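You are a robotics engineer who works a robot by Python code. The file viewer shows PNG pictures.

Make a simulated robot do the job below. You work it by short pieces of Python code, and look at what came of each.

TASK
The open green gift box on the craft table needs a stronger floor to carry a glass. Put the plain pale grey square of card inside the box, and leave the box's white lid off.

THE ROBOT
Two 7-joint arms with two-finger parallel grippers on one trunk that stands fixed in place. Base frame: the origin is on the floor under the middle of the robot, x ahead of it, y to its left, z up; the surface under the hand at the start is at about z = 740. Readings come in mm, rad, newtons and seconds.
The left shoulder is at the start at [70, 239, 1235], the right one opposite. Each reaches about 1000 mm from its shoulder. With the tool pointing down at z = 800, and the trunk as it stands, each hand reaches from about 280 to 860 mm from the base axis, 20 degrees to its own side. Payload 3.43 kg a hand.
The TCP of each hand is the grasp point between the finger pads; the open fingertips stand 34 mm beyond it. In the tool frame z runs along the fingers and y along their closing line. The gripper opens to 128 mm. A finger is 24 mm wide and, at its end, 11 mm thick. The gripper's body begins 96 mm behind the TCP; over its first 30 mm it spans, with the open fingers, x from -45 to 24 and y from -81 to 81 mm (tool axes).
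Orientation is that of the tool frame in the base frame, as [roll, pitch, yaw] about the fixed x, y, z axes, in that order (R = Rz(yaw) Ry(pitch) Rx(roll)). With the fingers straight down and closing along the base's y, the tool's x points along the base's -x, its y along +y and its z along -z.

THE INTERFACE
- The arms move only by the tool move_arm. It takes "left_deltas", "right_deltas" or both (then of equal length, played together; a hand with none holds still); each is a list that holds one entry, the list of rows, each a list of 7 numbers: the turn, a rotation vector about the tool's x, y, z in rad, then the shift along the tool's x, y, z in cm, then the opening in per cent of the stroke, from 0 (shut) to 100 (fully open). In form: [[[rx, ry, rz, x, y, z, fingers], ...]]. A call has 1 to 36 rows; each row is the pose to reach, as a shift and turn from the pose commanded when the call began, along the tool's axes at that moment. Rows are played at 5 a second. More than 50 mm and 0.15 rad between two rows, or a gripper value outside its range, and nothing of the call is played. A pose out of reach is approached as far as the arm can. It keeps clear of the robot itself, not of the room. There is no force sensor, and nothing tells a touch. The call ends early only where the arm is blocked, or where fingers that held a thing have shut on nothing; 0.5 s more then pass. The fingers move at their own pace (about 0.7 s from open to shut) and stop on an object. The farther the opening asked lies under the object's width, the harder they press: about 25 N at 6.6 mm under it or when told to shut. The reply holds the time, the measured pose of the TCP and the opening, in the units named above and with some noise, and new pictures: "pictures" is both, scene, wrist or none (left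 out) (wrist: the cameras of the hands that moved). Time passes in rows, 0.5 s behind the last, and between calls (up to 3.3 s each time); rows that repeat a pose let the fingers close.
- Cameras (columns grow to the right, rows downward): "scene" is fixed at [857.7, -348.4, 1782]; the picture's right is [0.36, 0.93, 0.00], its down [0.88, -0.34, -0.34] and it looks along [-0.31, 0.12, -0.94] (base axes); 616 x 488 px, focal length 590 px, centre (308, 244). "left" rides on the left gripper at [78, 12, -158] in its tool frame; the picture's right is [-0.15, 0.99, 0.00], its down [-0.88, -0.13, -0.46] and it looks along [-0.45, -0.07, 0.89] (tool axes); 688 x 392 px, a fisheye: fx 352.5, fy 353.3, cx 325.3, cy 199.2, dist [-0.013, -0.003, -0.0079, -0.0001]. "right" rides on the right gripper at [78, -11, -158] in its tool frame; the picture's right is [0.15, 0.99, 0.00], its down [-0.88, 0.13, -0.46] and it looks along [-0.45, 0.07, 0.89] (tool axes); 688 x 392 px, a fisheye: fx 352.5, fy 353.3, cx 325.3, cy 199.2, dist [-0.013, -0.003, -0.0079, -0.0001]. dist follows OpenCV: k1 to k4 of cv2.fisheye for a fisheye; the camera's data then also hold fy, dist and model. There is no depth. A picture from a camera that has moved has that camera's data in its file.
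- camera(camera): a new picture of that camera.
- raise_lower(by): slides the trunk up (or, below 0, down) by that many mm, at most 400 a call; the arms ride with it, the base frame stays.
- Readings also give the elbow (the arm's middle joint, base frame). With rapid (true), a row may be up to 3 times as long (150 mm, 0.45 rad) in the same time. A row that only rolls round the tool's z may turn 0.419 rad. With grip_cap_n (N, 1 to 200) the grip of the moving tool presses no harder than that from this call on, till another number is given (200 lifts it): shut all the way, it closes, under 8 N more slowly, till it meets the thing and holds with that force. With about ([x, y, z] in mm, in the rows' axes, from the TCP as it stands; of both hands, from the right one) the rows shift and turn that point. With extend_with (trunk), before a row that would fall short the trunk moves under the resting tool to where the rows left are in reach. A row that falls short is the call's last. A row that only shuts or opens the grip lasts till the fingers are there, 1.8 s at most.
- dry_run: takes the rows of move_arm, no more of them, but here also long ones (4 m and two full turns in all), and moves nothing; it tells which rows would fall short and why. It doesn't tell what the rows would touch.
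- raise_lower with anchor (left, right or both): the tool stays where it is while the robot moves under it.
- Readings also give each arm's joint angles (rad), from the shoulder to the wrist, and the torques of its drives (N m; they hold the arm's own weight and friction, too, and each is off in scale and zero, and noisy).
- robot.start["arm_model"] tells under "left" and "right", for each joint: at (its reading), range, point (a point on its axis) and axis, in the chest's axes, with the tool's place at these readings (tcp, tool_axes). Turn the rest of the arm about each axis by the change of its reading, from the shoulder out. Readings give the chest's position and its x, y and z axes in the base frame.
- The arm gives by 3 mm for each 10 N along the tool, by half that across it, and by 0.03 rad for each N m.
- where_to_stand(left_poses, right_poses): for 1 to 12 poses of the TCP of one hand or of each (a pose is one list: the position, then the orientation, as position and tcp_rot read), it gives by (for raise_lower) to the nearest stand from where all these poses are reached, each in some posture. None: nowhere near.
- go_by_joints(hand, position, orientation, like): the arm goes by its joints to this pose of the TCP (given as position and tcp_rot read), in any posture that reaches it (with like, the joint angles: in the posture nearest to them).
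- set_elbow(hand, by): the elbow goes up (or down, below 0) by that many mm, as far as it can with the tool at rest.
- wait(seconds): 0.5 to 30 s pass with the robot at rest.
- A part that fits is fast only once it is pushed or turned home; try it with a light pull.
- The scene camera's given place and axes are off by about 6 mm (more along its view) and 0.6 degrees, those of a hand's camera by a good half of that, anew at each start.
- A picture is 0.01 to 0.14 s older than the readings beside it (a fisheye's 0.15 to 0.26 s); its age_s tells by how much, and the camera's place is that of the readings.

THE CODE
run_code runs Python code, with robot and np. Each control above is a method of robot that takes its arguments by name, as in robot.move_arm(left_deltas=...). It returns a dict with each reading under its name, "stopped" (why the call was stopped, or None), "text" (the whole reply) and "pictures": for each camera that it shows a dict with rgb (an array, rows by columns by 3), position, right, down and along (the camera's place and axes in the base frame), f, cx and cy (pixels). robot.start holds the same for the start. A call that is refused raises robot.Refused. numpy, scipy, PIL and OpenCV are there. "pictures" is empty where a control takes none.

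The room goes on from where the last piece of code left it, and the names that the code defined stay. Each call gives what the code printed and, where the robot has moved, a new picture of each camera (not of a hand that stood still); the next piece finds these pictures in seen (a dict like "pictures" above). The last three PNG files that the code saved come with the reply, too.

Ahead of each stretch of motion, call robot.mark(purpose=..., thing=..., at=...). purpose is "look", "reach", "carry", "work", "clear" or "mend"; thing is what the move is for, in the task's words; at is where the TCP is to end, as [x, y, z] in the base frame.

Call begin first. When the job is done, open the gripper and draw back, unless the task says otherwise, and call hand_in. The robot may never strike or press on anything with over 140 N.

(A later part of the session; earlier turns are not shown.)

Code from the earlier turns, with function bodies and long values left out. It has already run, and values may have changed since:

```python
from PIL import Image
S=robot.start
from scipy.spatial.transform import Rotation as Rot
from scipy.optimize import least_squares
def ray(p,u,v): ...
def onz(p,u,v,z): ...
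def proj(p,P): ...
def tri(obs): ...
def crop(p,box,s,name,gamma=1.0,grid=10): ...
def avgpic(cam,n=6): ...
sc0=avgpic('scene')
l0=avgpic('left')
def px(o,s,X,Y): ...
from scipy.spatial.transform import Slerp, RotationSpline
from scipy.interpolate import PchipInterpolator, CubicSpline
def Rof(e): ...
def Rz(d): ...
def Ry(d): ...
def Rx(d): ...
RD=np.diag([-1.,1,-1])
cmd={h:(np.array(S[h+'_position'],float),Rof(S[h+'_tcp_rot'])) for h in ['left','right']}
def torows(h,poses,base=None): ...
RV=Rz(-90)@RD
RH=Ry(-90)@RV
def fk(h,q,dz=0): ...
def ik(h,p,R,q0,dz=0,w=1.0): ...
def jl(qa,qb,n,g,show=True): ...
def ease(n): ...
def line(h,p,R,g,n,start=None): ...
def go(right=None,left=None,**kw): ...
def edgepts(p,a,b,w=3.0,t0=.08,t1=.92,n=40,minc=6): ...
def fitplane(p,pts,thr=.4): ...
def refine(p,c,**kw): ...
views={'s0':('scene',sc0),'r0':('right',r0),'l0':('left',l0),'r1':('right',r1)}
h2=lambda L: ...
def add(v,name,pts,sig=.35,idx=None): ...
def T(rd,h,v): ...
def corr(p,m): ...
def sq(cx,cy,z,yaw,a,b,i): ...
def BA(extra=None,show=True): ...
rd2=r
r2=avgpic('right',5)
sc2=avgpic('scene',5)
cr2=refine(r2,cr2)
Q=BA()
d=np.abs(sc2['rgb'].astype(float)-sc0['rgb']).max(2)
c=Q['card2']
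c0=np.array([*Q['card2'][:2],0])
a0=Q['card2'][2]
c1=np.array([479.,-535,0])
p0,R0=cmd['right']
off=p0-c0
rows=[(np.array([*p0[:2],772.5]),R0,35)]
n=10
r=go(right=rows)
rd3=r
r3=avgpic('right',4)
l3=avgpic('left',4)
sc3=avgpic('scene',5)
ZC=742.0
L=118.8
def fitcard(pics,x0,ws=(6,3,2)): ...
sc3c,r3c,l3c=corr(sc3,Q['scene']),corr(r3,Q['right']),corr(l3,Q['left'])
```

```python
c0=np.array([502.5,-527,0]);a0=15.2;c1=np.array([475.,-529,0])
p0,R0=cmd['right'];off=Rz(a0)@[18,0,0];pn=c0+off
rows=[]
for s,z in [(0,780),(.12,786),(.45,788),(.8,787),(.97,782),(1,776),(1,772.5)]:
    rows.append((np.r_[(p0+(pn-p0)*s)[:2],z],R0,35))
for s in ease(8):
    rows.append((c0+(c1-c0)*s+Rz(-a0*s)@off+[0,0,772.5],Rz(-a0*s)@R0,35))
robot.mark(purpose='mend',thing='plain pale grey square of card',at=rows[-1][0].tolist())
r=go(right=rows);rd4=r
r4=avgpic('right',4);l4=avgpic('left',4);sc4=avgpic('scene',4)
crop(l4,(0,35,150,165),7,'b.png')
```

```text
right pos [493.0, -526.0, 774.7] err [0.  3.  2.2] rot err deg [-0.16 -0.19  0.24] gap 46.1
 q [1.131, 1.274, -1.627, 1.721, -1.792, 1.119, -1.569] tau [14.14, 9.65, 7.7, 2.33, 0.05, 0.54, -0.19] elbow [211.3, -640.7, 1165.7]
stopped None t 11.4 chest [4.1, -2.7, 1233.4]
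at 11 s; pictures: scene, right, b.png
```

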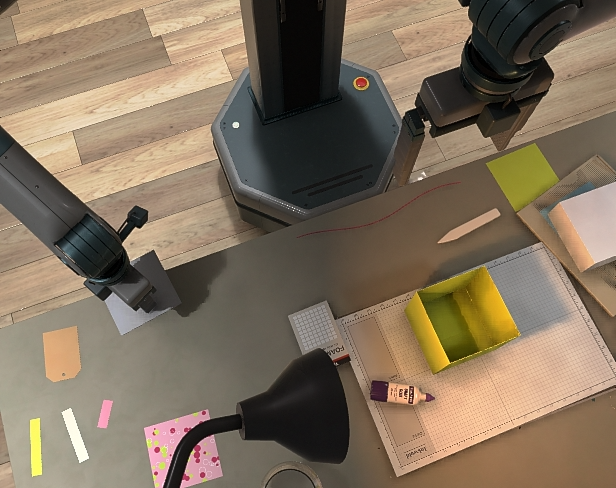

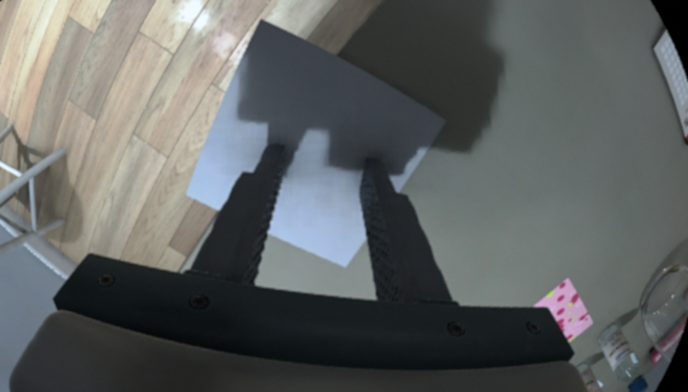

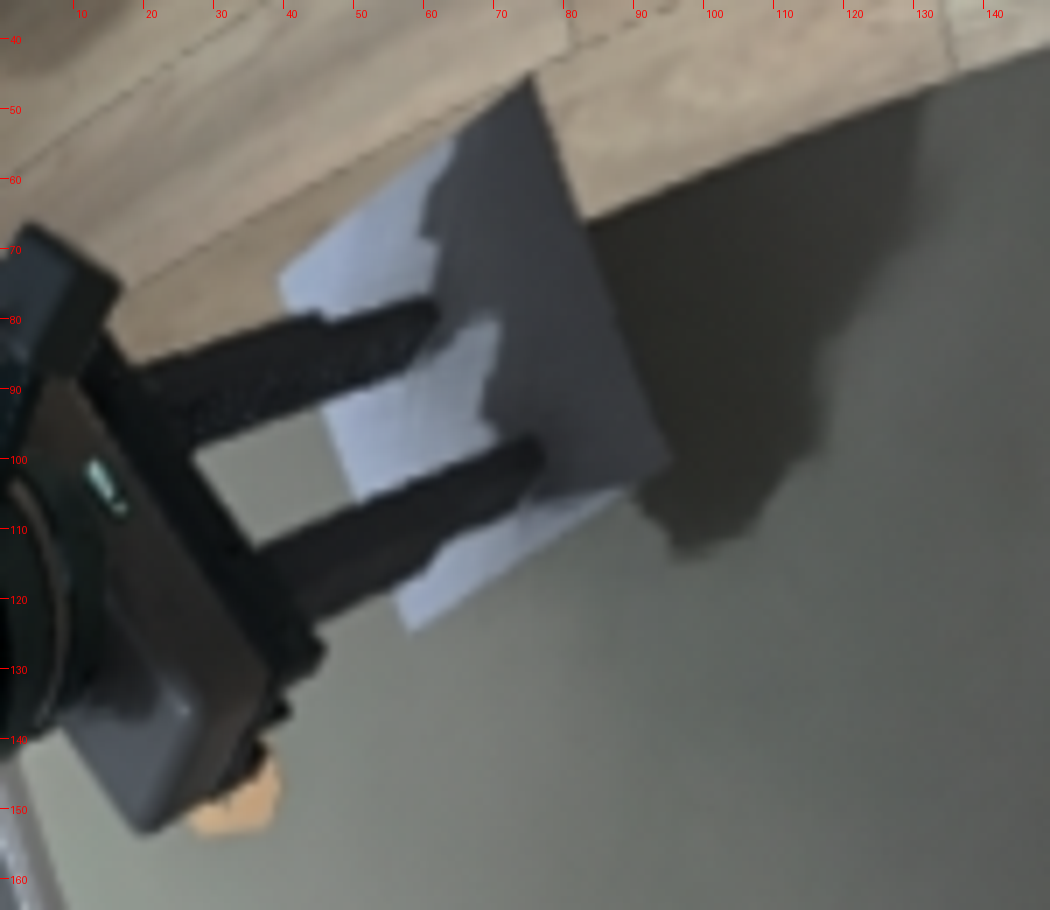

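```python
ZC=741.5
sc4c,r4c,l4c=corr(sc4,Q['scene']),corr(r4,Q['right']),corr(l4,Q['left'])
K=np.array([onz(r4c,*u,ZC) for u in [(186,194),(261,19),(446,121),(346,267)]]);print(K)
x0=[*K.mean(0)[:2],np.degrees(np.arctan2(*(K[2]-K[1])[1::-1]))]
for p in (sc4c,r4c,l4c): print(fitcard([p],x0,(4,2)))
card=fitcard([r4c],x0,(4,2))[0]
print(np.array([onz(r4c,*u,740.5) for u in edgepts(r4c,(339,53),(382,1),w=4,n=5)]))
def plan_joint(qa,qb,Pd,wsm=300,w3=30):
    N=len(Pd);Q0=np.array([qa+(qb-qa)*(k+1)/(N+1) for k in range(N)])
    def f(x):
        q=np.vstack([qa,x.reshape(N,7),qb])
        return np.r_[np.concatenate([fk('right',q[k+1])[0]-Pd[k] for k in range(N)]),wsm*np.diff(q,2,axis=0).ravel(),100*np.diff(q,axis=0).ravel(),w3*(q[:,2]+1.6)]
    return np.vstack([qa,least_squares(f,Q0.ravel(),max_nfev=30).x.reshape(N,7),qb])
def resample(Ps,Rs,n,prof=None,wr=250):
    Ps=np.array(Ps,float);Rs=Rot.from_matrix(np.array(Rs))
    d=np.hypot(np.linalg.norm(np.diff(Ps,axis=0),axis=1),wr*(Rs[:-1].inv()*Rs[1:]).magnitude())
    s=np.r_[0,np.cumsum(d)];s/=s[-1]
    t=(np.arange(n)+.5)/n;v=np.minimum(1,np.minimum(t,1-t)/.15);u=np.cumsum(v)/v.sum();u[-1]=1
    return CubicSpline(s,Ps)(u),RotationSpline(s,Rs)(u).as_matrix(),u
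def steps(h,rows):
    P=np.array([cmd[h][0]]+[r[0] for r in rows]);R=Rot.from_matrix([cmd[h][1]]+[r[1] for r in rows])
    return np.linalg.norm(np.diff(P,axis=0),axis=1).max(),(R[:-1].inv()*R[1:]).magnitude().max()
RG=Rz(card[2])@RH;dirc=RG[:,2];mid=np.array([card[0],card[1],741.])-dirc*L/2
print('edge mid',mid)
ppre=mid-dirc*(34+22)
p0,R0=cmd['right']
qa,e=ik('right',p0+[0,0,22],R0,np.array(rd4['right_joint angles']));qb,e2=ik('right',ppre,RG,np.array([0.15,1.25,-1.6,1.6,-1.6,-1.47,-1.9]));print(qa,qb,e,e2,ppre)
bez=lambda C,t:(1-t)**3*C[0]+3*(1-t)**2*t*C[1]+3*(1-t)*t*t*C[2]+t**3*C[3]
Cp=[p0+[0,0,22],p0+[-30,45,50],ppre+[20,45,45],ppre]
N=11;qq=plan_joint(qa,qb,[bez(Cp,(k+1)/(N+1)) for k in range(N)])
F=[fk('right',q) for q in qq]
for q,f_ in zip(qq,F): print(q,f_[0].round(),f_[1][:,2],f_[2][3].round())
Ps,Rs,u=resample([p0]+[f_[0] for f_ in F[:-1]]+[ppre],[R0,R0]+[f_[1] for f_ in F[1:-1]]+[RG],20)
rows=[(P,R,35-7*t) for P,R,t in zip(Ps,Rs,u)]
print(steps('right',rows))
for P,R,g in rows:
    tips=np.array([P+R@[a,b*(g*.64+11),34] for a in(-12,12) for b in(-1,1)]);print(P.round(),'tip minz',tips[:,2].min().round(),'maxx',tips[:,0].max().round())
print(robot.dry_run(right_deltas=[torows('right',rows+[(mid-dirc*8,RG,28)])])['text'])
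```

```text
[[ 431.64 -593.28  741.5 ]
 [ 413.67 -477.11  741.5 ]
 [ 530.47 -458.95  741.5 ]
 [ 548.85 -575.53  741.5 ]]
(array([ 480.64, -527.71,    8.85]), 139, np.float64(0.18687592349321847))
(array([ 480.81, -526.39,    8.9 ]), 133, np.float64(0.11462527142991519))
(array([ 482.02, -527.65,    8.79]), 139, np.float64(0.2690954470902511))
[[ 457.86 -464.98  740.5 ]
 [ 457.89 -457.21  740.5 ]
 [ 458.2  -449.42  740.5 ]
 [ 458.46 -433.69  740.5 ]]
edge mid [ 422.13 -535.57  741.  ]
[ 1.16  1.29 -1.61  1.73 -1.76  1.16 -1.59] [ 0.17  1.26 -1.62  1.52 -1.68 -1.42 -1.82] 0.0002989425528033661 0.000946127024694434 [ 366.8  -544.23  741.  ]
[ 1.16  1.29 -1.61  1.73 -1.76  1.16 -1.59] [ 493. -529.  794.] [ 0. -0. -1.] [ 207. -642. 1171.]
[ 1.1   1.38 -1.59  1.81 -1.75  0.94 -1.61] [ 486. -520.  796.] [ 0.15  0.11 -0.98] [ 170. -654. 1181.]
[ 1.02  1.46 -1.58  1.87 -1.75  0.71 -1.62] [ 476. -512.  800.] [ 0.28  0.2  -0.94] [ 136. -662. 1192.]
[ 0.94  1.53 -1.58  1.92 -1.74  0.49 -1.64] [ 465. -506.  803.] [ 0.4   0.26 -0.88] [ 110. -666. 1203.]
[ 0.85  1.57 -1.59  1.95 -1.74  0.27 -1.66] [ 452. -503.  802.] [ 0.5   0.31 -0.81] [  93. -668. 1212.]
[ 0.75  1.6  -1.6   1.95 -1.75  0.04 -1.68] [ 439. -502.  799.] [ 0.59  0.34 -0.73] [  83. -669. 1217.]
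[ 0.65  1.6  -1.61  1.94 -1.75 -0.18 -1.7 ] [ 427. -503.  795.] [ 0.67  0.36 -0.65] [  80. -669. 1217.]
[ 0.55  1.59 -1.63  1.92 -1.75 -0.4  -1.72] [ 414. -506.  788.] [ 0.74  0.36 -0.56] [  82. -669. 1210.]
[ 0.46  1.55 -1.64  1.87 -1.75 -0.61 -1.74] [ 402. -510.  780.] [ 0.81  0.35 -0.47] [  85. -668. 1196.]
[ 0.37  1.5  -1.64  1.81 -1.74 -0.82 -1.76] [ 392. -517.  771.] [ 0.87  0.33 -0.37] [  90. -665. 1174.]
[ 0.29  1.43 -1.65  1.73 -1.73 -1.03 -1.78] [ 383. -525.  760.] [ 0.92  0.29 -0.26] [  94. -660. 1145.]
[ 0.23  1.35 -1.64  1.63 -1.7  -1.23 -1.8 ] [ 376. -535.  750.] [ 0.96  0.23 -0.14] [  96. -651. 1110.]
[ 0.17  1.26 -1.62  1.52 -1.68 -1.42 -1.82] [ 367. -544.  741.] [0.99 0.15 0.  ] [  95. -637. 1072.]
(np.float64(13.31454340038786), np.float64(0.12895586373519427))
[ 493. -529.  779.] tip minz 745.0 maxx 528.0
[ 493. -529.  792.] tip minz 758.0 maxx 528.0
[ 491. -526.  799.] tip minz 763.0 maxx 527.0
[ 486. -520.  796.] tip minz 757.0 maxx 525.0
[ 481. -515.  798.] tip minz 756.0 maxx 522.0
[ 474. -510.  801.] tip minz 757.0 maxx 516.0
[ 465. -506.  803.] tip minz 757.0 maxx 509.0
[ 455. -504.  803.] tip minz 756.0 maxx 501.0
[ 445. -502.  801.] tip minz 754.0 maxx 491.0
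[ 434. -502.  798.] tip minz 751.0 maxx 481.0
[ 423. -503.  793.] tip minz 747.0 maxx 470.0
[ 412. -506.  787.] tip minz 742.0 maxx 459.0
[ 403. -510.  780.] tip minz 737.0 maxx 448.0
[ 394. -515.  773.] tip minz 731.0 maxx 439.0
[ 387. -521.  765.] tip minz 725.0 maxx 430.0
[ 381. -528.  757.] tip minz 720.0 maxx 422.0
[ 376. -535.  750.] tip minz 716.0 maxx 415.0
[ 371. -540.  744.] tip minz 713.0 maxx 408.0
[ 368. -543.  742.] tip minz 712.0 maxx 404.0
[ 367. -544.  741.] tip minz 712.0 maxx 402.0
every row is in reach
at 11 s; pictures: scene
```

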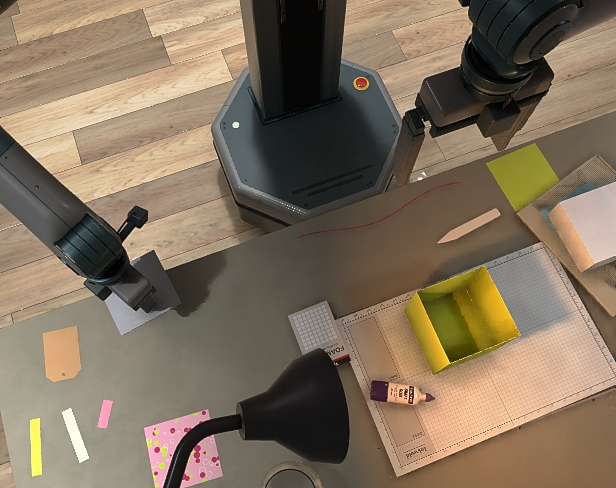

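```python
def fingerpts(g):
    return np.array([[a,b*(g*.64+t),z] for a in(-12,12) for b in(-1,1) for z,th in[(34,11),(20,11),(5,11),(0,17),(-30,20),(-60,22),(-96,24)] for t in (0,th)])
def clear_card(P,R,g):
    W=P+fingerpts(g)@R.T;c=(W-[card[0],card[1],741])@Rz(card[2])
    d=np.linalg.norm(np.maximum(abs(c)-[L/2,L/2,1],0),axis=1).min()
    dt=np.hypot(np.maximum(458-W[:,0],0),np.maximum(W[:,2]-741,0)).min()
    return round(d,1),round(dt,1)
qa,e=ik('right',p0+[0,0,16],R0,qa)
Cp=[p0+[0,0,16],p0+[-40,40,85],ppre+[-5,45,75],ppre]
qq=plan_joint(qa,qb,[bez(Cp,(k+1)/(N+1)) for k in range(N)])
F=[fk('right',q) for q in qq];print(qq)
Ps,Rs,u=resample([p0]+[f_[0] for f_ in F[:-1]]+[ppre],[R0,R0]+[f_[1] for f_ in F[1:-1]]+[RG],20)
rows=[(P,R,35-7*max(0,(t-.1)/.9)) for P,R,t in zip(Ps,Rs,u)]
print(steps('right',rows))
for P,R,g in rows: print(P.round(),clear_card(P,R,g))
print(robot.dry_run(right_deltas=[torows('right',rows+[(mid-dirc*8,RG,28)])])['text'])
```

```text
[[ 1.15  1.28 -1.62  1.72 -1.77  1.15 -1.59]
 [ 1.09  1.39 -1.59  1.82 -1.76  0.92 -1.61]
 [ 1.03  1.49 -1.58  1.9  -1.75  0.7  -1.63]
 [ 0.94  1.57 -1.58  1.96 -1.75  0.47 -1.64]
 [ 0.85  1.63 -1.58  2.   -1.75  0.25 -1.66]
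 [ 0.75  1.66 -1.6   2.01 -1.75  0.02 -1.68]
 [ 0.65  1.66 -1.61  2.   -1.76 -0.2  -1.7 ]
 [ 0.55  1.65 -1.63  1.97 -1.76 -0.42 -1.72]
 [ 0.45  1.61 -1.64  1.92 -1.76 -0.63 -1.74]
 [ 0.36  1.55 -1.65  1.86 -1.75 -0.84 -1.76]
 [ 0.29  1.46 -1.65  1.76 -1.74 -1.04 -1.78]
 [ 0.22  1.37 -1.64  1.65 -1.71 -1.23 -1.8 ]
 [ 0.17  1.26 -1.62  1.52 -1.68 -1.42 -1.82]]
(np.float64(14.04860533914889), np.float64(0.13225999352143833))
[ 493. -529.  778.] (np.float64(2.3), np.float64(3.3))
[ 493. -529.  790.] (np.float64(14.1), np.float64(15.1))
[ 490. -526.  797.] (np.float64(18.9), np.float64(19.9))
[ 484. -521.  799.] (np.float64(16.6), np.float64(17.6))
[ 477. -516.  805.] (np.float64(20.6), np.float64(21.6))
[ 468. -512.  813.] (np.float64(26.6), np.float64(27.6))
[ 458. -509.  818.] (np.float64(30.4), np.float64(31.8))
[ 447. -506.  822.] (np.float64(33.0), np.float64(36.2))
[ 435. -504.  823.] (np.float64(33.8), np.float64(40.3))
[ 423. -504.  821.] (np.float64(32.3), np.float64(44.1))
[ 410. -505.  817.] (np.float64(28.6), np.float64(47.5))
[ 399. -508.  810.] (np.float64(23.4), np.float64(50.6))
[ 389. -512.  801.] (np.float64(19.1), np.float64(52.6))
[ 381. -517.  790.] (np.float64(17.2), np.float64(53.5))
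[ 376. -522.  779.] (np.float64(17.2), np.float64(53.9))
[ 373. -529.  767.] (np.float64(17.3), np.float64(54.0))
[ 371. -535.  756.] (np.float64(19.9), np.float64(54.1))
[ 369. -540.  747.] (np.float64(23.9), np.float64(54.5))
[ 367. -543.  742.] (np.float64(26.7), np.float64(55.3))
[ 367. -544.  741.] (np.float64(27.8), np.float64(55.8))
every row is in reach
at 11 s; pictures: scene
```

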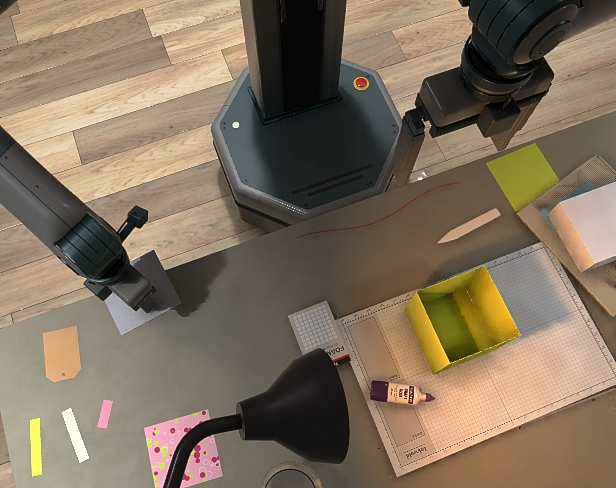

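```python
robot.mark(purpose='reach',thing='plain pale grey square of card',at=(mid-dirc*10).tolist())
r=go(right=rows);rd5=r
r5=avgpic('right',4);l5=avgpic('left',4);sc5=avgpic('scene',4)
print(fitcard([corr(sc5,Q['scene'])],card,(4,2)),fitcard([corr(l5,Q['left'])],card,(4,2)))
crop(l5,(0,0,150,130),7,'b.png')
Image.fromarray(r5['rgb']).resize((1376,784),Image.BICUBIC).save('a.png')
```

```text
right pos [367.7, -542.6, 741.4] err [0.9  1.63 0.4 ] rot err deg [0.04 0.13 0.23] gap 36.9
 q [0.471, 1.236, -2.046, 1.538, -1.573, -1.552, -1.836] tau [5.64, 19.34, 1.7, 2.21, -0.41, -0.83, -0.26] elbow [133.2, -634.1, 1077.4]
stopped None t 16.0 chest [2.2, -1.8, 1233.9]
(array([ 480.06, -527.81,    8.73]), 158, np.float64(0.12122761101540291)) (array([ 480.55, -528.3 ,    8.62]), 155, np.float64(0.1981579294572242))
at 16 s; pictures: scene, right, b.png, a.png
```

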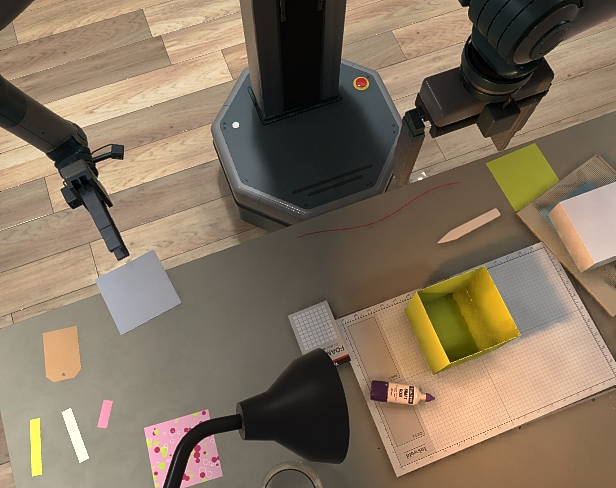

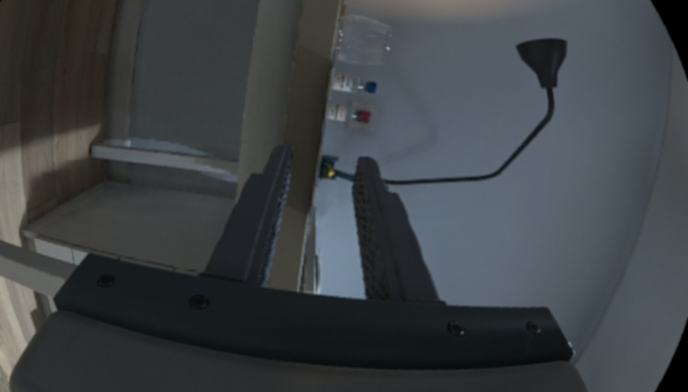

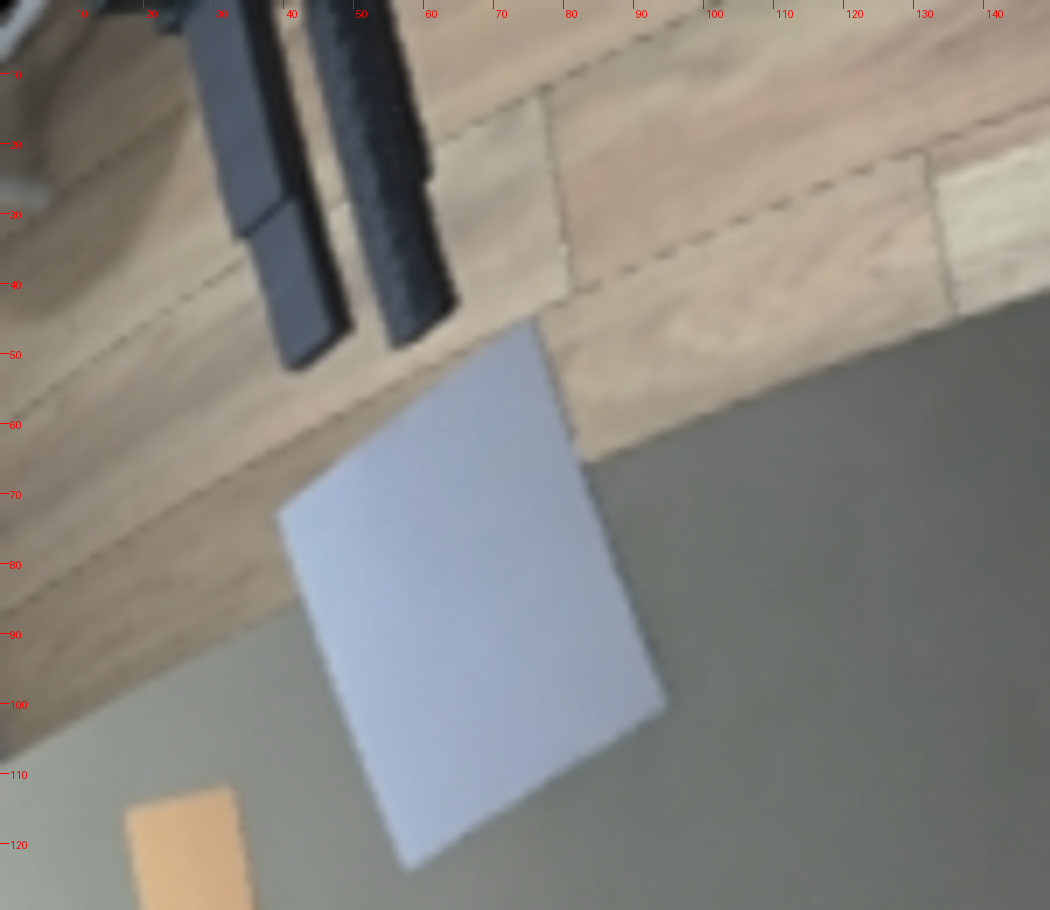

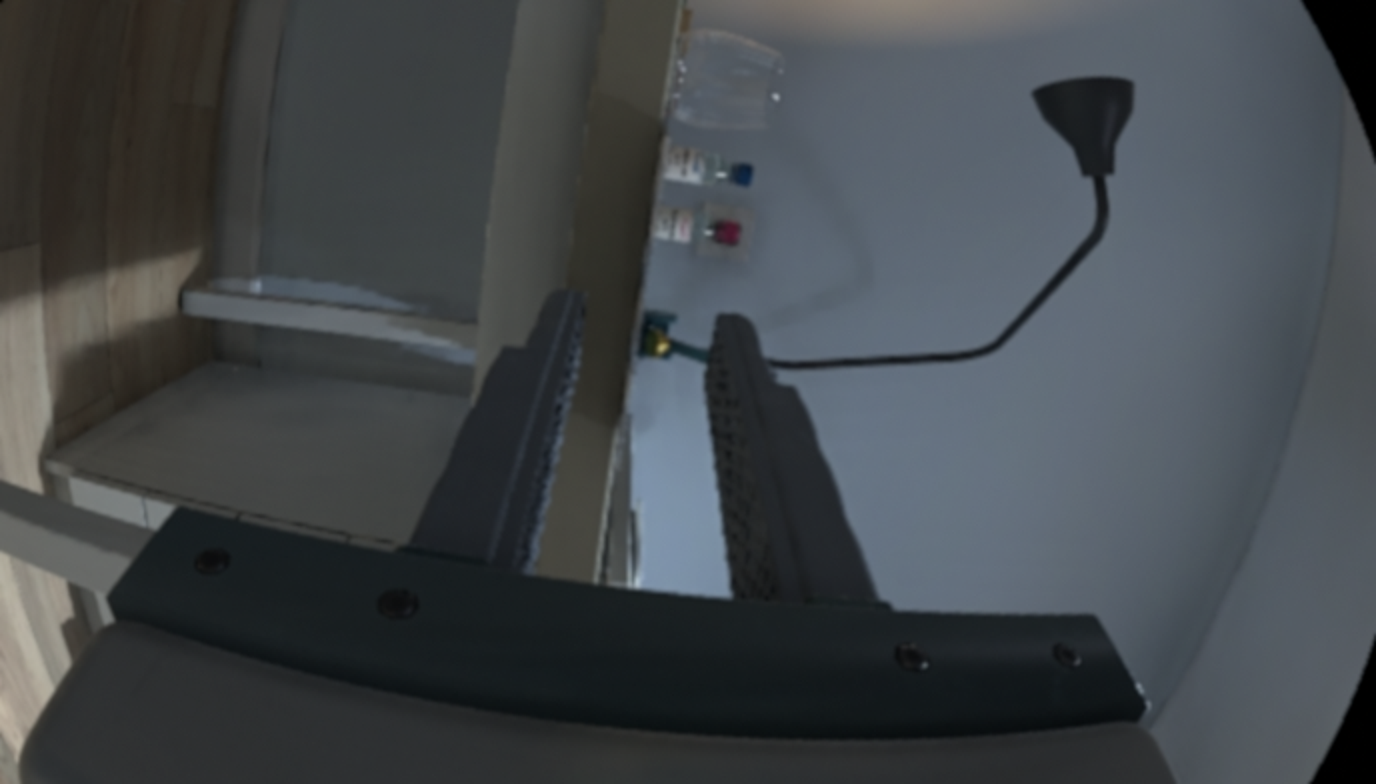

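```python
r5=avgpic('right',10)
r5c,sc5c,l5c=corr(r5,Q['right']),corr(sc5,Q['scene']),corr(l5,Q['left'])
print('lamp neck',tri([(r5c,549,87),(sc5c,241,420)]),'mouth',tri([(r5c,541.5,42),(sc5c,333,406)]))
def overlay(p,box,s,name,segs,gamma=1.,grid=20):
    from PIL import ImageDraw
    I=crop(p,box,s,name,gamma,grid);d=ImageDraw.Draw(I)
    for A,Bb,col in segs:
        U=proj(p,[np.array(A)+(np.array(Bb)-A)*t for t in np.linspace(0,1,15)])
        for u in (U-box[:2]+.5)*s: d.ellipse([u[0]-1.2,u[1]-1.2,u[0]+1.2,u[1]+1.2],fill=col)
    I.save(name)
Kc=[sq(card[0],card[1],741,card[2],L,L,i) for i in range(4)]
overlay(r5c,(250,0,400,290),4,'a.png',[(Kc[0],Kc[1],'red'),([458,-700,740.5],[458,-400,740.5],'cyan')],.55)
crop(r5c,(250,0,400,290),4,'c.png',.55,20)
g=rd5['right_finger_gap']/2
overlay(sc5c,(80,210,200,340),8,'b.png',[(T(rd5,'right',[a,g+6,0]),T(rd5,'right',[a,g+6,34]),'red') for a in(-12,12)]+[(Kc[i],Kc[(i+1)%4],'cyan') for i in range(4)],.7)
E=edgepts(r5c,(333,62),(309,210),w=5,n=10)
for u in E:
    d=ray(r5c,*u);t=((mid-r5c['position'])@dirc)/(d@dirc);print(u,r5c['position']+t*d)
```

```text
lamp neck (array([ 803.68, -393.97, 1177.89]), [np.float64(0.1), np.float64(0.1)]) mouth (array([ 822.79, -303.35, 1156.37]), [np.float64(0.1), np.float64(0.1)])
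[330.33  73.38] [ 413.6  -481.09  735.64]
[327.98  86.99] [ 414.92 -489.56  735.49]
[326.6  100.93] [ 416.28 -498.23  735.94]
[324.64 114.91] [ 417.67 -507.11  736.04]
[321.63 128.78] [ 419.09 -516.19  735.47]
[320.71 143.04] [ 420.55 -525.53  736.23]
[321.42 157.53] [ 422.06 -535.12  738.07]
[319.23 171.49] [ 423.59 -544.91  738.02]
[314.14 184.88] [ 425.15 -554.9   735.99]
[312.   198.59] [ 426.76 -565.2   735.88]
at 16 s; pictures: a.png, c.png, b.png
```

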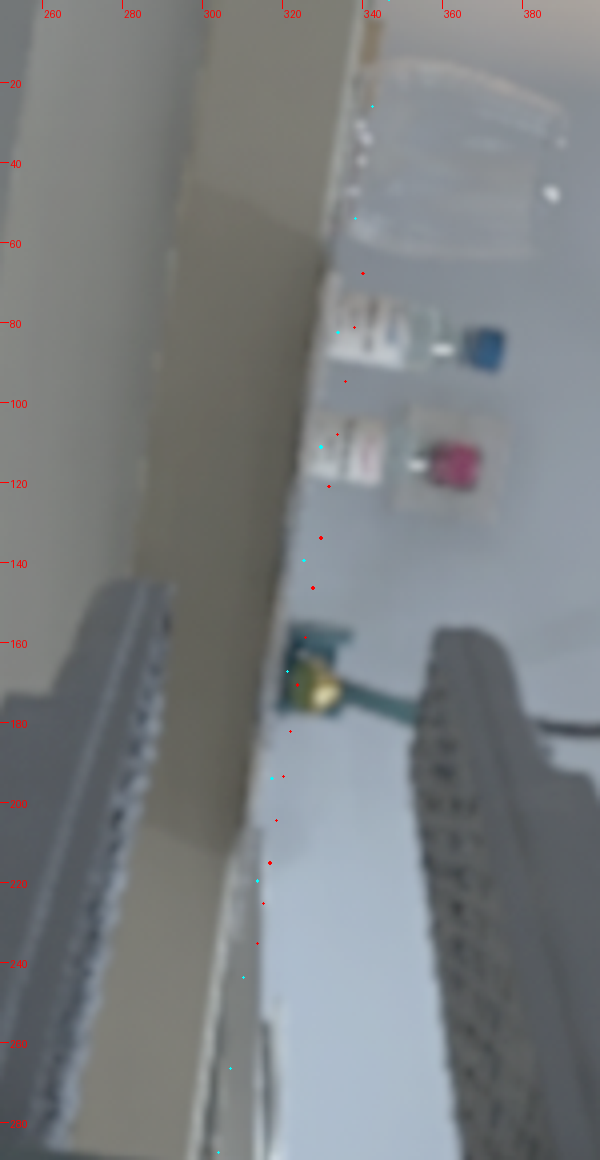

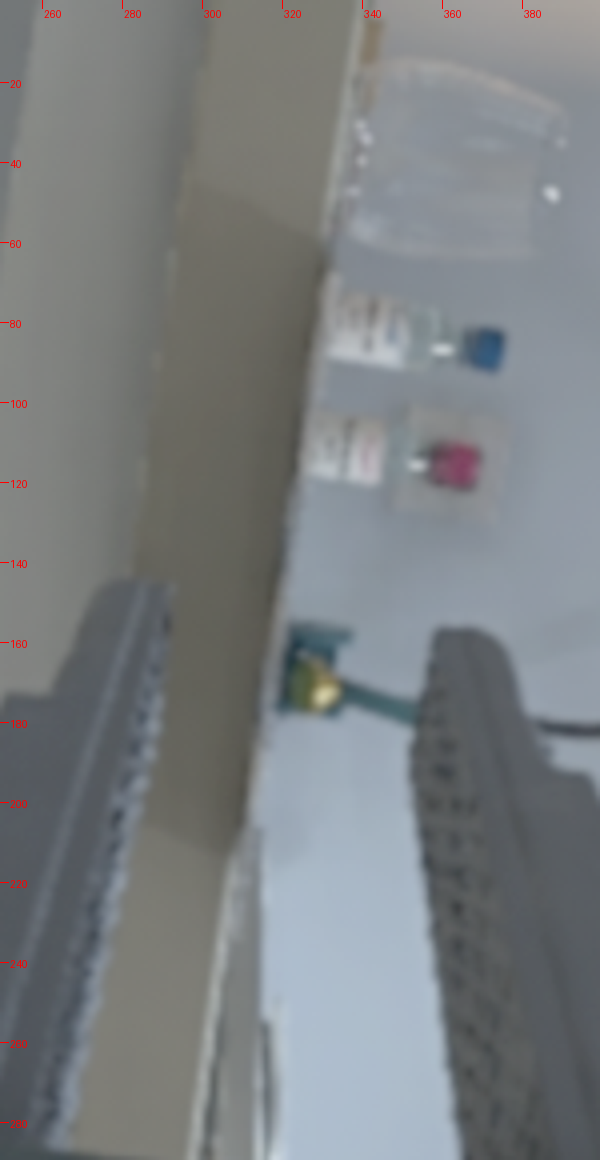

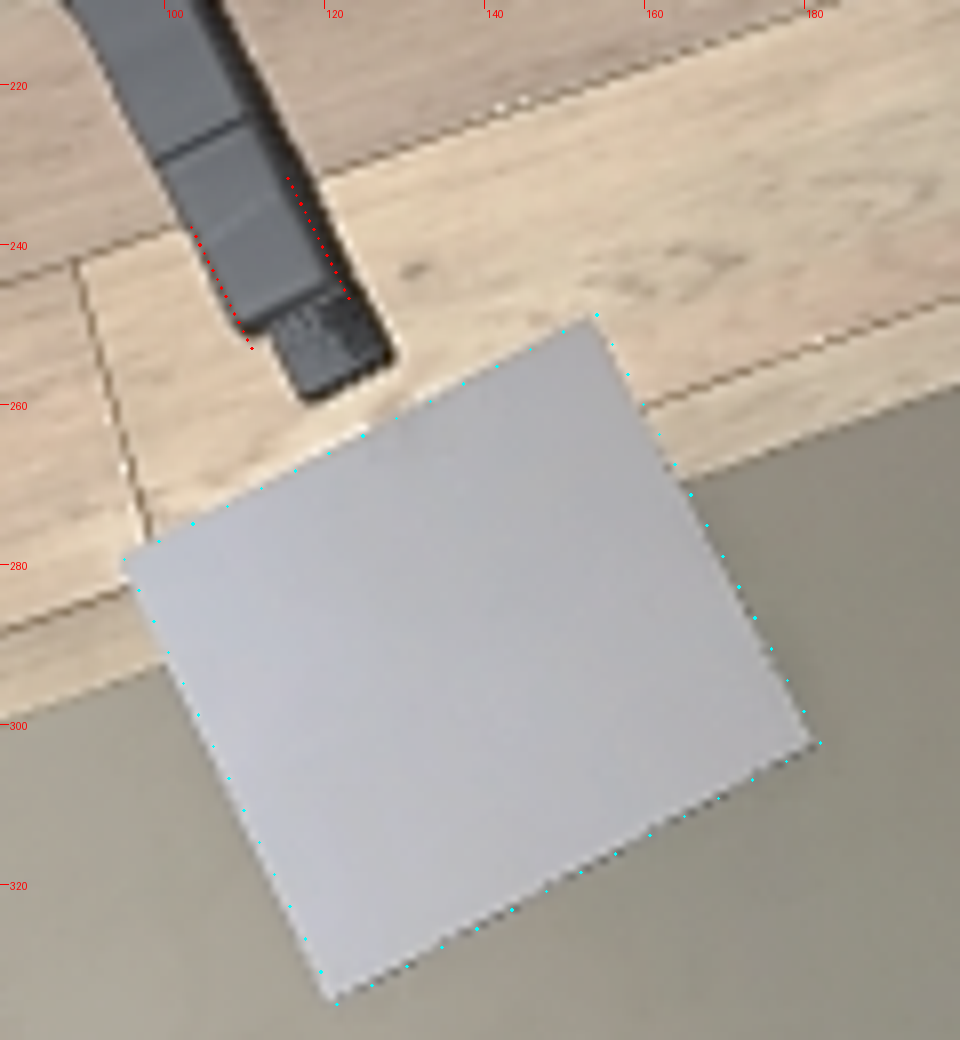

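```python
cmd['right']=(cmd['right'][0]+[.3,1.7,0],cmd['right'][1])
pg=mid-dirc*8+[-.3,-.7,-1.0]
rows=line('right',pg,RG,16,6)+[(pg,RG,0)]
r=go(right=rows);rd6=r
r6=avgpic('right',4);l6=avgpic('left',4);sc6=avgpic('scene',4)
print(fitcard([corr(sc6,Q['scene'])],card,(4,2)),fitcard([corr(l6,Q['left'])],card,(4,2)))
crop(l6,(0,10,150,140),7,'b.png')
crop(sc6,(80,210,200,340),8,'a.png',.7)
```

```text
right pos [413.6, -537.5, 741.6] err [-0.32  0.01  1.6 ] rot err deg [0.05 0.02 0.28] gap 0.2
 q [0.553, 1.211, -2.04, 1.515, -1.543, -1.471, -1.822] tau [6.98, 18.57, 2.87, 1.75, -0.24, -0.57, -0.11] elbow [147.8, -630.4, 1074.3]
stopped None t 18.4 chest [2.4, -1.6, 1233.4]
(array([ 480.31, -528.07,    8.75]), 153, np.float64(0.13464366789976623)) (array([ 480.92, -528.68,    8.63]), 152, np.float64(0.21048106723650406))
at 18 s; pictures: scene, right, b.png, a.png
```

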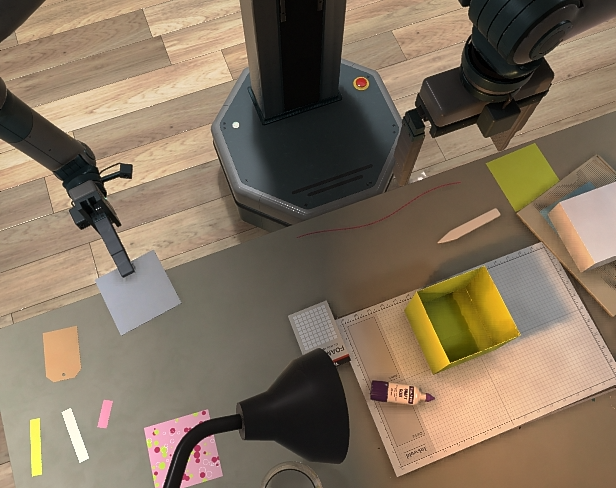

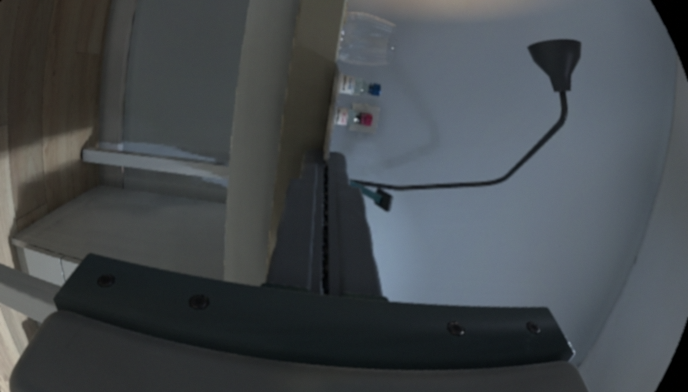

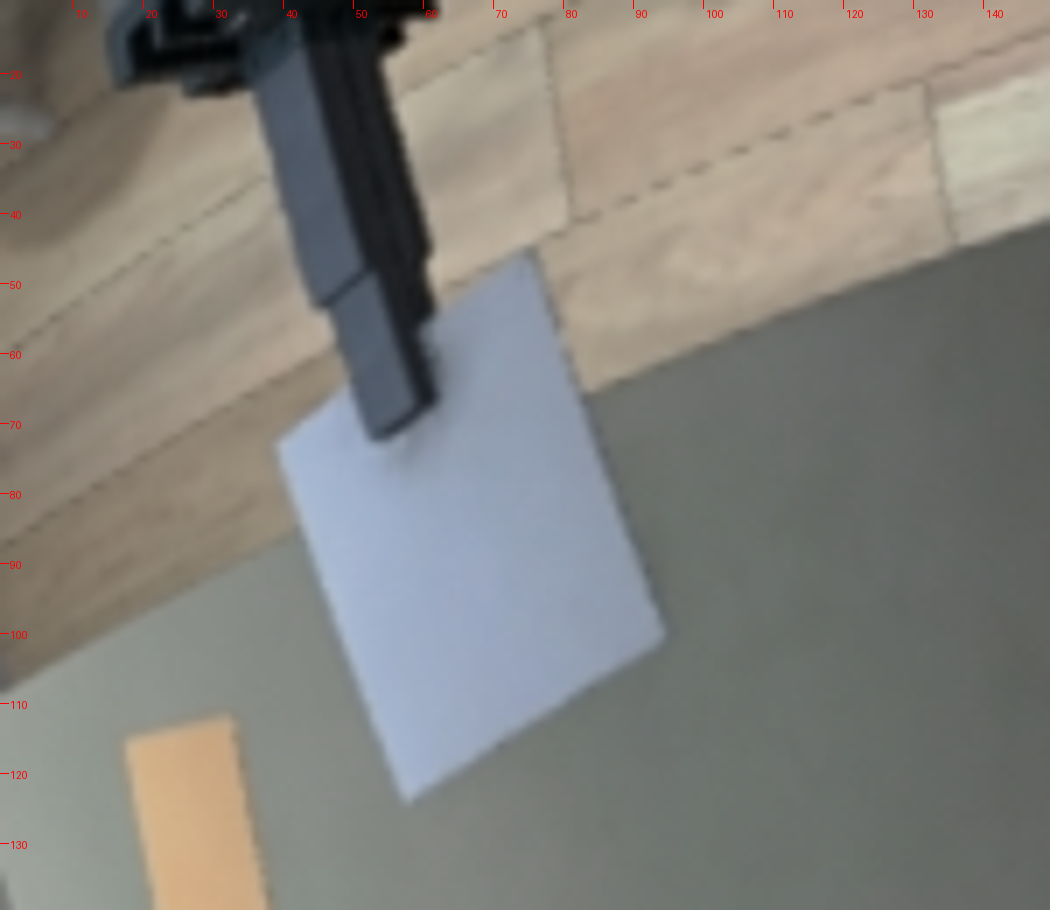

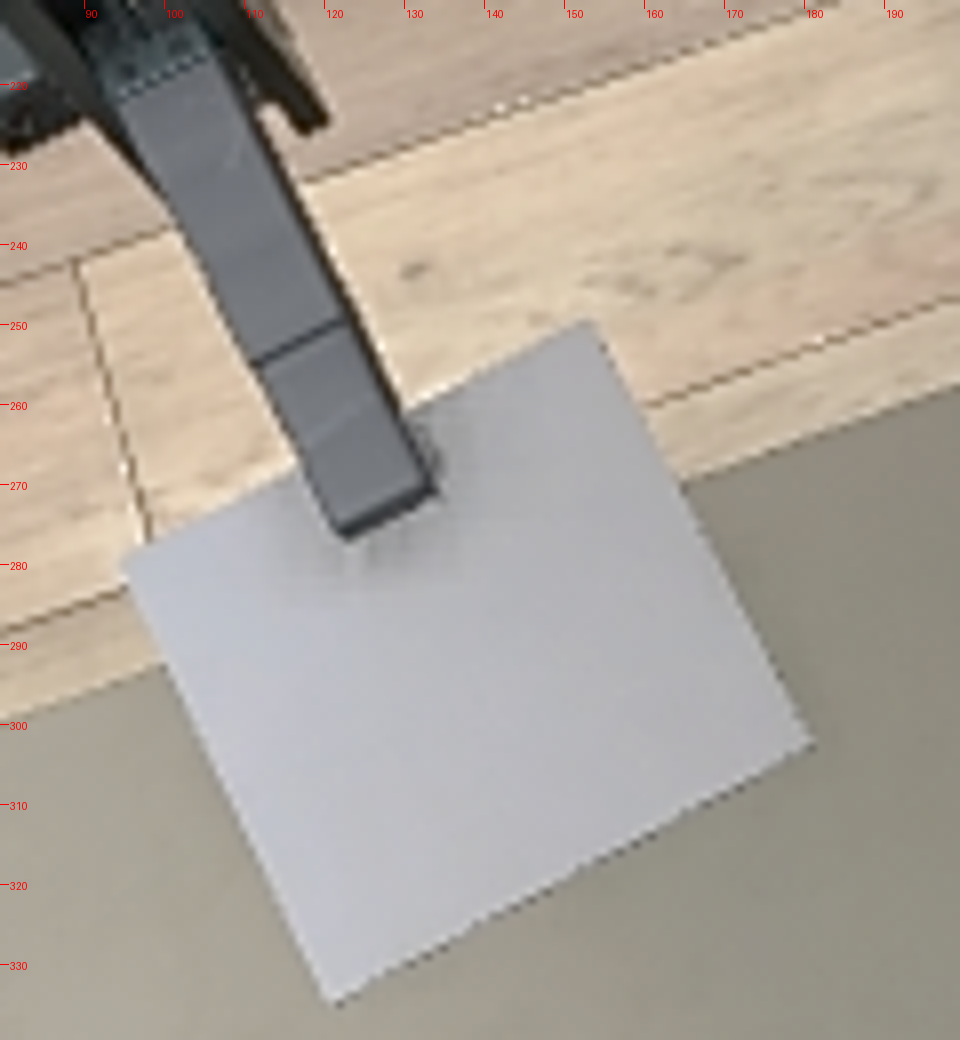

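```python
bx=Q['box'].copy()
p0,R0=cmd['right'];pe=np.array([bx[0],bx[1],1022.]);Re=Rz(20)@RV
qa,e=ik('right',p0+[0,0,18],R0,np.array(rd6['right_joint angles']));qb,e2=ik('right',pe,Re,np.array([1.68,0.11,-1.69,0.93,-1.42,1.55,-1.15]));print(qa,qb,e,e2)
Cp=[p0+[0,0,18],p0+[30,60,200],pe+[-130,-170,30],pe]
N=13;qq=plan_joint(qa,qb,[bez(Cp,(k+1)/(N+1)) for k in range(N)])
F=[fk('right',q) for q in qq]
lamp=np.array([818,-325,1162.])
def sd(A,B,P):
    t=np.clip((P-A)@(B-A)/((B-A)@(B-A)),0,1);return np.linalg.norm(A+t*(B-A)-P)
for q,f_ in zip(qq,F): print(q,f_[0].round(),f_[1][:,2],'elb',f_[2][3].round(),'wr',f_[2][5].round(),'lamp',round(min(sd(f_[2][3],f_[2][5],lamp),sd(f_[2][5],f_[0]+127*f_[1][:,2],lamp))))
Ps,Rs,u=resample([p0]+[f_[0] for f_ in F[:-1]]+[pe],[R0,R0]+[f_[1] for f_ in F[1:-1]]+[Re],28)
rows=[(P,R,0) for P,R in zip(Ps,Rs)];print(steps('right',rows))
cardT=np.array([[a,0,z] for a in np.linspace(-L/2,L/2,5) for z in np.linspace(8,8+L,5)])
for P,R,g in rows:
    W=P+cardT@R.T;print(P.round(),'card minz',W[:,2].min().round(1),'box',np.linalg.norm(np.maximum(abs(W-[bx[0],bx[1],810])-[61,61,63],0),axis=1).min().round())
lrows=line('left',[690,225,1160],Rz(-75)@Ry(-15)@RD,100,15);lrows+= [lrows[-1]]*(28-15);print(steps('left',lrows))
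print(robot.dry_run(right_deltas=[torows('right',rows)],left_deltas=[torows('left',lrows)])['text'])
ex=[([750,-31,885],Re,0),([750,-31,885],RV,0),([748,-31,858],Ry(-30)@RV,0),([720,-31,820],RV,25)]
print(robot.dry_run(right_deltas=[torows('right',rows+ex)],left_deltas=[torows('left',lrows+[lrows[-1]]*4)])['text'])
```

```text
[ 0.58  1.25 -2.04  1.57 -1.55 -1.44 -1.84] [ 1.66  0.11 -1.7   0.94 -1.43  1.53 -1.1 ] 0.0005384000693780582 0.00048641197359182285
[ 0.58  1.25 -2.04  1.57 -1.55 -1.44 -1.84] [ 414. -538.  758.] [0.99 0.15 0.  ] elb [ 146. -637. 1088.] wr [ 181. -574.  758.] lamp 527
[ 0.64  1.37 -1.99  1.75 -1.56 -1.23 -1.79] [ 427. -523.  792.] [ 0.98  0.18 -0.09] elb [ 128. -654. 1133.] wr [ 195. -566.  813.] lamp 498
[ 0.71  1.47 -1.93  1.9  -1.56 -1.02 -1.73] [ 439. -501.  828.] [ 0.96  0.23 -0.17] elb [ 108. -663. 1171.] wr [ 213. -556.  868.] lamp 462
[ 0.79  1.55 -1.88  2.02 -1.55 -0.8  -1.68] [ 454. -473.  863.] [ 0.92  0.3  -0.23] elb [  92. -667. 1197.] wr [ 236. -544.  918.] lamp 425
[ 0.88  1.59 -1.82  2.1  -1.52 -0.57 -1.63] [ 473. -440.  894.] [ 0.88  0.39 -0.29] elb [  84. -669. 1211.] wr [ 267. -532.  962.] lamp 389
[ 0.99  1.58 -1.77  2.14 -1.49 -0.33 -1.57] [ 495. -405.  922.] [ 0.81  0.48 -0.34] elb [  88. -669. 1213.] wr [ 304. -517. 1002.] lamp 359
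[ 1.1   1.54 -1.71  2.15 -1.45 -0.1  -1.52] [ 520. -366.  947.] [ 0.73  0.57 -0.39] elb [ 109. -667. 1208.] wr [ 349. -499. 1039.] lamp 337
[ 1.22  1.45 -1.67  2.13 -1.41  0.14 -1.47] [ 546. -325.  968.] [ 0.62  0.64 -0.46] elb [ 147. -661. 1201.] wr [ 400. -475. 1076.] lamp 324
[ 1.32  1.32 -1.63  2.07 -1.38  0.37 -1.42] [ 574. -282.  987.] [ 0.5   0.68 -0.54] elb [ 201. -647. 1198.] wr [ 456. -443. 1114.] lamp 303
[ 1.42  1.17 -1.61  1.98 -1.35  0.59 -1.36] [ 603. -239. 1002.] [ 0.37  0.68 -0.63] elb [ 266. -621. 1202.] wr [ 516. -399. 1152.] lamp 270
[ 1.5   0.98 -1.6   1.85 -1.33  0.81 -1.31] [ 633. -195. 1014.] [ 0.25  0.63 -0.74] elb [ 334. -578. 1214.] wr [ 575. -343. 1188.] lamp 228
[ 1.57  0.78 -1.6   1.68 -1.33  1.02 -1.26] [ 665. -151. 1021.] [ 0.14  0.52 -0.84] elb [ 397. -518. 1231.] wr [ 631. -274. 1220.] lamp 196
[ 1.62  0.56 -1.62  1.47 -1.34  1.21 -1.2 ] [ 698. -108. 1024.] [ 0.07  0.37 -0.93] elb [ 449. -441. 1248.] wr [ 682. -196. 1242.] lamp 201
[ 1.65  0.34 -1.65  1.22 -1.38  1.38 -1.15] [ 729.  -68. 1022.] [ 0.02  0.19 -0.98] elb [ 484. -352. 1261.] wr [ 723. -113. 1254.] lamp 236
[ 1.66  0.11 -1.7   0.94 -1.43  1.53 -1.1 ] [ 750.  -31. 1022.] [ 0. -0. -1.] elb [ 498. -255. 1268.] wr [ 750.  -31. 1258.] lamp 283
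(np.float64(32.64585350766881), np.float64(0.11065178834938477))
[ 414. -538.  745.] card minz 745.1 box 401.0
[ 414. -537.  758.] card minz 758.3 box 400.0
[ 418. -533.  774.] card minz 768.8 box 394.0
[ 427. -523.  792.] card minz 773.4 box 380.0
[ 435. -508.  817.] card minz 786.4 box 361.0
[ 444. -491.  842.] card minz 802.2 box 339.0
[ 455. -471.  864.] card minz 816.1 box 314.0
[ 468. -450.  886.] card minz 829.7 box 287.0
[ 481. -427.  905.] card minz 842.4 box 259.0
[ 496. -404.  922.] card minz 853.8 box 231.0
[ 511. -380.  938.] card minz 864.0 box 205.0
[ 527. -355.  952.] card minz 872.8 box 181.0
[ 542. -331.  965.] card minz 880.0 box 159.0
[ 558. -306.  977.] card minz 885.7 box 140.0
[ 574. -282.  987.] card minz 889.8 box 121.0
[ 591. -257.  996.] card minz 892.5 box 102.0
[ 607. -233. 1004.] card minz 893.8 box 83.0
[ 624. -208. 1011.] card minz 894.0 box 66.0
[ 641. -184. 1016.] card minz 893.3 box 50.0
[ 658. -160. 1020.] card minz 892.1 box 37.0
[ 676. -137. 1023.] card minz 890.7 box 29.0
[ 694. -114. 1024.] card minz 889.2 box 25.0
[ 711.  -91. 1023.] card minz 888.1 box 19.0
[ 727.  -70. 1022.] card minz 888.0 box 16.0
[ 739.  -53. 1022.] card minz 889.8 box 17.0
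[ 746.  -41. 1022.] card minz 892.3 box 19.0
[ 749.  -33. 1022.] card minz 894.4 box 21.0
[ 750.  -31. 1022.] card minz 895.2 box 22.0
(np.float64(28.78425472891271), np.float64(0.133129827442544))
left hand would fall short: row 10, 11, 12, 13, 14, 15, 16, 17, 18, 19, 20, 21, 22, 23, 24, 25, 26, 27, 28 (row 10: joint 7 at its end (1 is at the shoulder); short by 12.0 mm and 0.052 rad; another posture of the arm reaches the last pose; with extend_with the robot looks for a place from which the rows are in reach)
left hand would fall short: row 10, 11, 12, 13, 14, 15, 16, 17, 18, 19, 20, 21, 22, 23, 24, 25, 26, 27, 28, 29, 30, 31, 32 (row 10: joint 7 at its end (1 is at the shoulder); short by 12.0 mm and 0.052 rad; another posture of the arm reaches the last pose; with extend_with the robot looks for a place from which the rows are in reach)
at 18 s; pictures: scene
```

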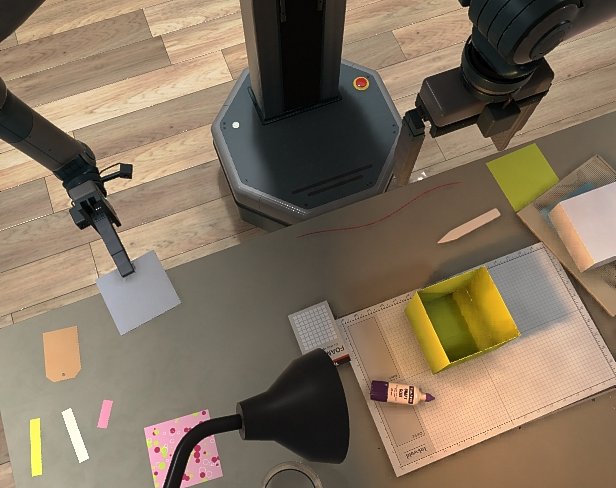

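```python
pe=np.array([bx[0],bx[1],1025.]);qb,e2=ik('right',pe,Re,qb)
Cp=[p0+[0,0,18],p0+[10,80,210],pe+[-200,-110,45],pe]
qq=plan_joint(qa,qb,[bez(Cp,(k+1)/(N+1)) for k in range(N)])
F=[fk('right',q) for q in qq]
for q,f_ in zip(qq,F): print(q,f_[0].round(),'wr',f_[2][5].round(),'lamp',round(min(sd(f_[2][3],f_[2][5],lamp),sd(f_[2][5],f_[0]+127*f_[1][:,2],lamp))))
Ps,Rs,u=resample([p0]+[f_[0] for f_ in F[:-1]]+[pe],[R0,R0]+[f_[1] for f_ in F[1:-1]]+[Re],26)
rows=[(P,R,0) for P,R in zip(Ps,Rs)];print(steps('right',rows))
print([((P+cardT@R.T)[:,2].min().round().item(),np.linalg.norm(np.maximum(abs(P+cardT@R.T-[bx[0],bx[1],810])-[61,61,63],0),axis=1).min().round().item()) for P,R,g in rows])
pl=np.array([580,245,1130.]);RL=Rz(-40)@Ry(-12)@RD
lrows=line('left',pl,RL,100,12);lrows+= [lrows[-1]]*(len(rows)-12);print(steps('left',lrows))
def movedcam(p,rd,h,P,R):
    P0=np.array(rd[h+'_position']);M=R@Rof(rd[h+'_tcp_rot']).T;q=dict(p);q['position']=P+M@(p['position']-P0)
    for k in('right','down','along'):q[k]=M@p[k]
    return q
print(proj(movedcam(l0,S,'left',pl,RL),[sq(bx[0],bx[1],z,0,122,122,i) for z in(748,873,1000) for i in range(4)]).round().tolist())
print(robot.dry_run(right_deltas=[torows('right',rows+ex)],left_deltas=[torows('left',lrows+[lrows[-1]]*4)])['text'])
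```

```text
[ 0.58  1.25 -2.04  1.57 -1.55 -1.44 -1.84] [ 414. -538.  758.] wr [ 181. -574.  758.] lamp 527
[ 0.64  1.38 -1.99  1.77 -1.56 -1.23 -1.79] [ 422. -519.  794.] wr [ 191. -562.  817.] lamp 498
[ 0.7   1.49 -1.94  1.94 -1.55 -1.01 -1.73] [ 429. -491.  832.] wr [ 204. -548.  874.] lamp 463
[ 0.78  1.57 -1.89  2.08 -1.54 -0.79 -1.68] [ 439. -458.  869.] wr [ 223. -534.  927.] lamp 427
[ 0.87  1.61 -1.83  2.17 -1.51 -0.56 -1.63] [ 453. -421.  902.] wr [ 250. -519.  972.] lamp 395
[ 0.98  1.61 -1.77  2.23 -1.47 -0.32 -1.57] [ 470. -381.  931.] wr [ 284. -502. 1012.] lamp 371
[ 1.09  1.57 -1.72  2.24 -1.43 -0.09 -1.52] [ 490. -338.  956.] wr [ 328. -483. 1048.] lamp 357
[ 1.21  1.47 -1.66  2.22 -1.39  0.15 -1.47] [ 513. -294.  979.] wr [ 379. -458. 1084.] lamp 350
[ 1.32  1.34 -1.62  2.16 -1.35  0.38 -1.42] [ 538. -251.  998.] wr [ 436. -424. 1121.] lamp 332
[ 1.42  1.17 -1.6   2.07 -1.32  0.6  -1.36] [ 567. -207. 1013.] wr [ 496. -379. 1159.] lamp 298
[ 1.51  0.98 -1.59  1.93 -1.3   0.82 -1.31] [ 599. -166. 1025.] wr [ 556. -322. 1196.] lamp 255
[ 1.57  0.77 -1.59  1.75 -1.3   1.03 -1.26] [ 635. -125. 1031.] wr [ 614. -254. 1227.] lamp 223
[ 1.62  0.56 -1.61  1.52 -1.32  1.22 -1.2 ] [ 675.  -88. 1031.] wr [ 668. -180. 1249.] lamp 224
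[ 1.65  0.33 -1.65  1.25 -1.36  1.38 -1.15] [ 717.  -56. 1027.] wr [ 716. -103. 1259.] lamp 247
[ 1.66  0.11 -1.7   0.94 -1.43  1.53 -1.1 ] [ 750.  -31. 1025.] wr [ 750.  -31. 1261.] lamp 284
(np.float64(36.2436400003261), np.float64(0.13335086190470563))
[(746.0, 401.0), (761.0, 400.0), (770.0, 391.0), (776.0, 373.0), (792.0, 350.0), (808.0, 325.0), (823.0, 297.0), (839.0, 268.0), (853.0, 240.0), (866.0, 214.0), (877.0, 193.0), (887.0, 174.0), (895.0, 151.0), (900.0, 127.0), (904.0, 103.0), (905.0, 80.0), (905.0, 60.0), (903.0, 42.0), (901.0, 29.0), (898.0, 25.0), (895.0, 22.0), (893.0, 20.0), (893.0, 20.0), (895.0, 22.0), (897.0, 24.0), (898.0, 25.0)]
(np.float64(35.7648680857875), np.float64(0.09041126161885754))
[[246.0, 204.0], [284.0, 164.0], [335.0, 198.0], [295.0, 233.0], [236.0, 252.0], [279.0, 210.0], [339.0, 246.0], [293.0, 281.0], [225.0, 315.0], [272.0, 278.0], [344.0, 312.0], [291.0, 342.0]]
every row is in reach
at 18 s; pictures: scene
```

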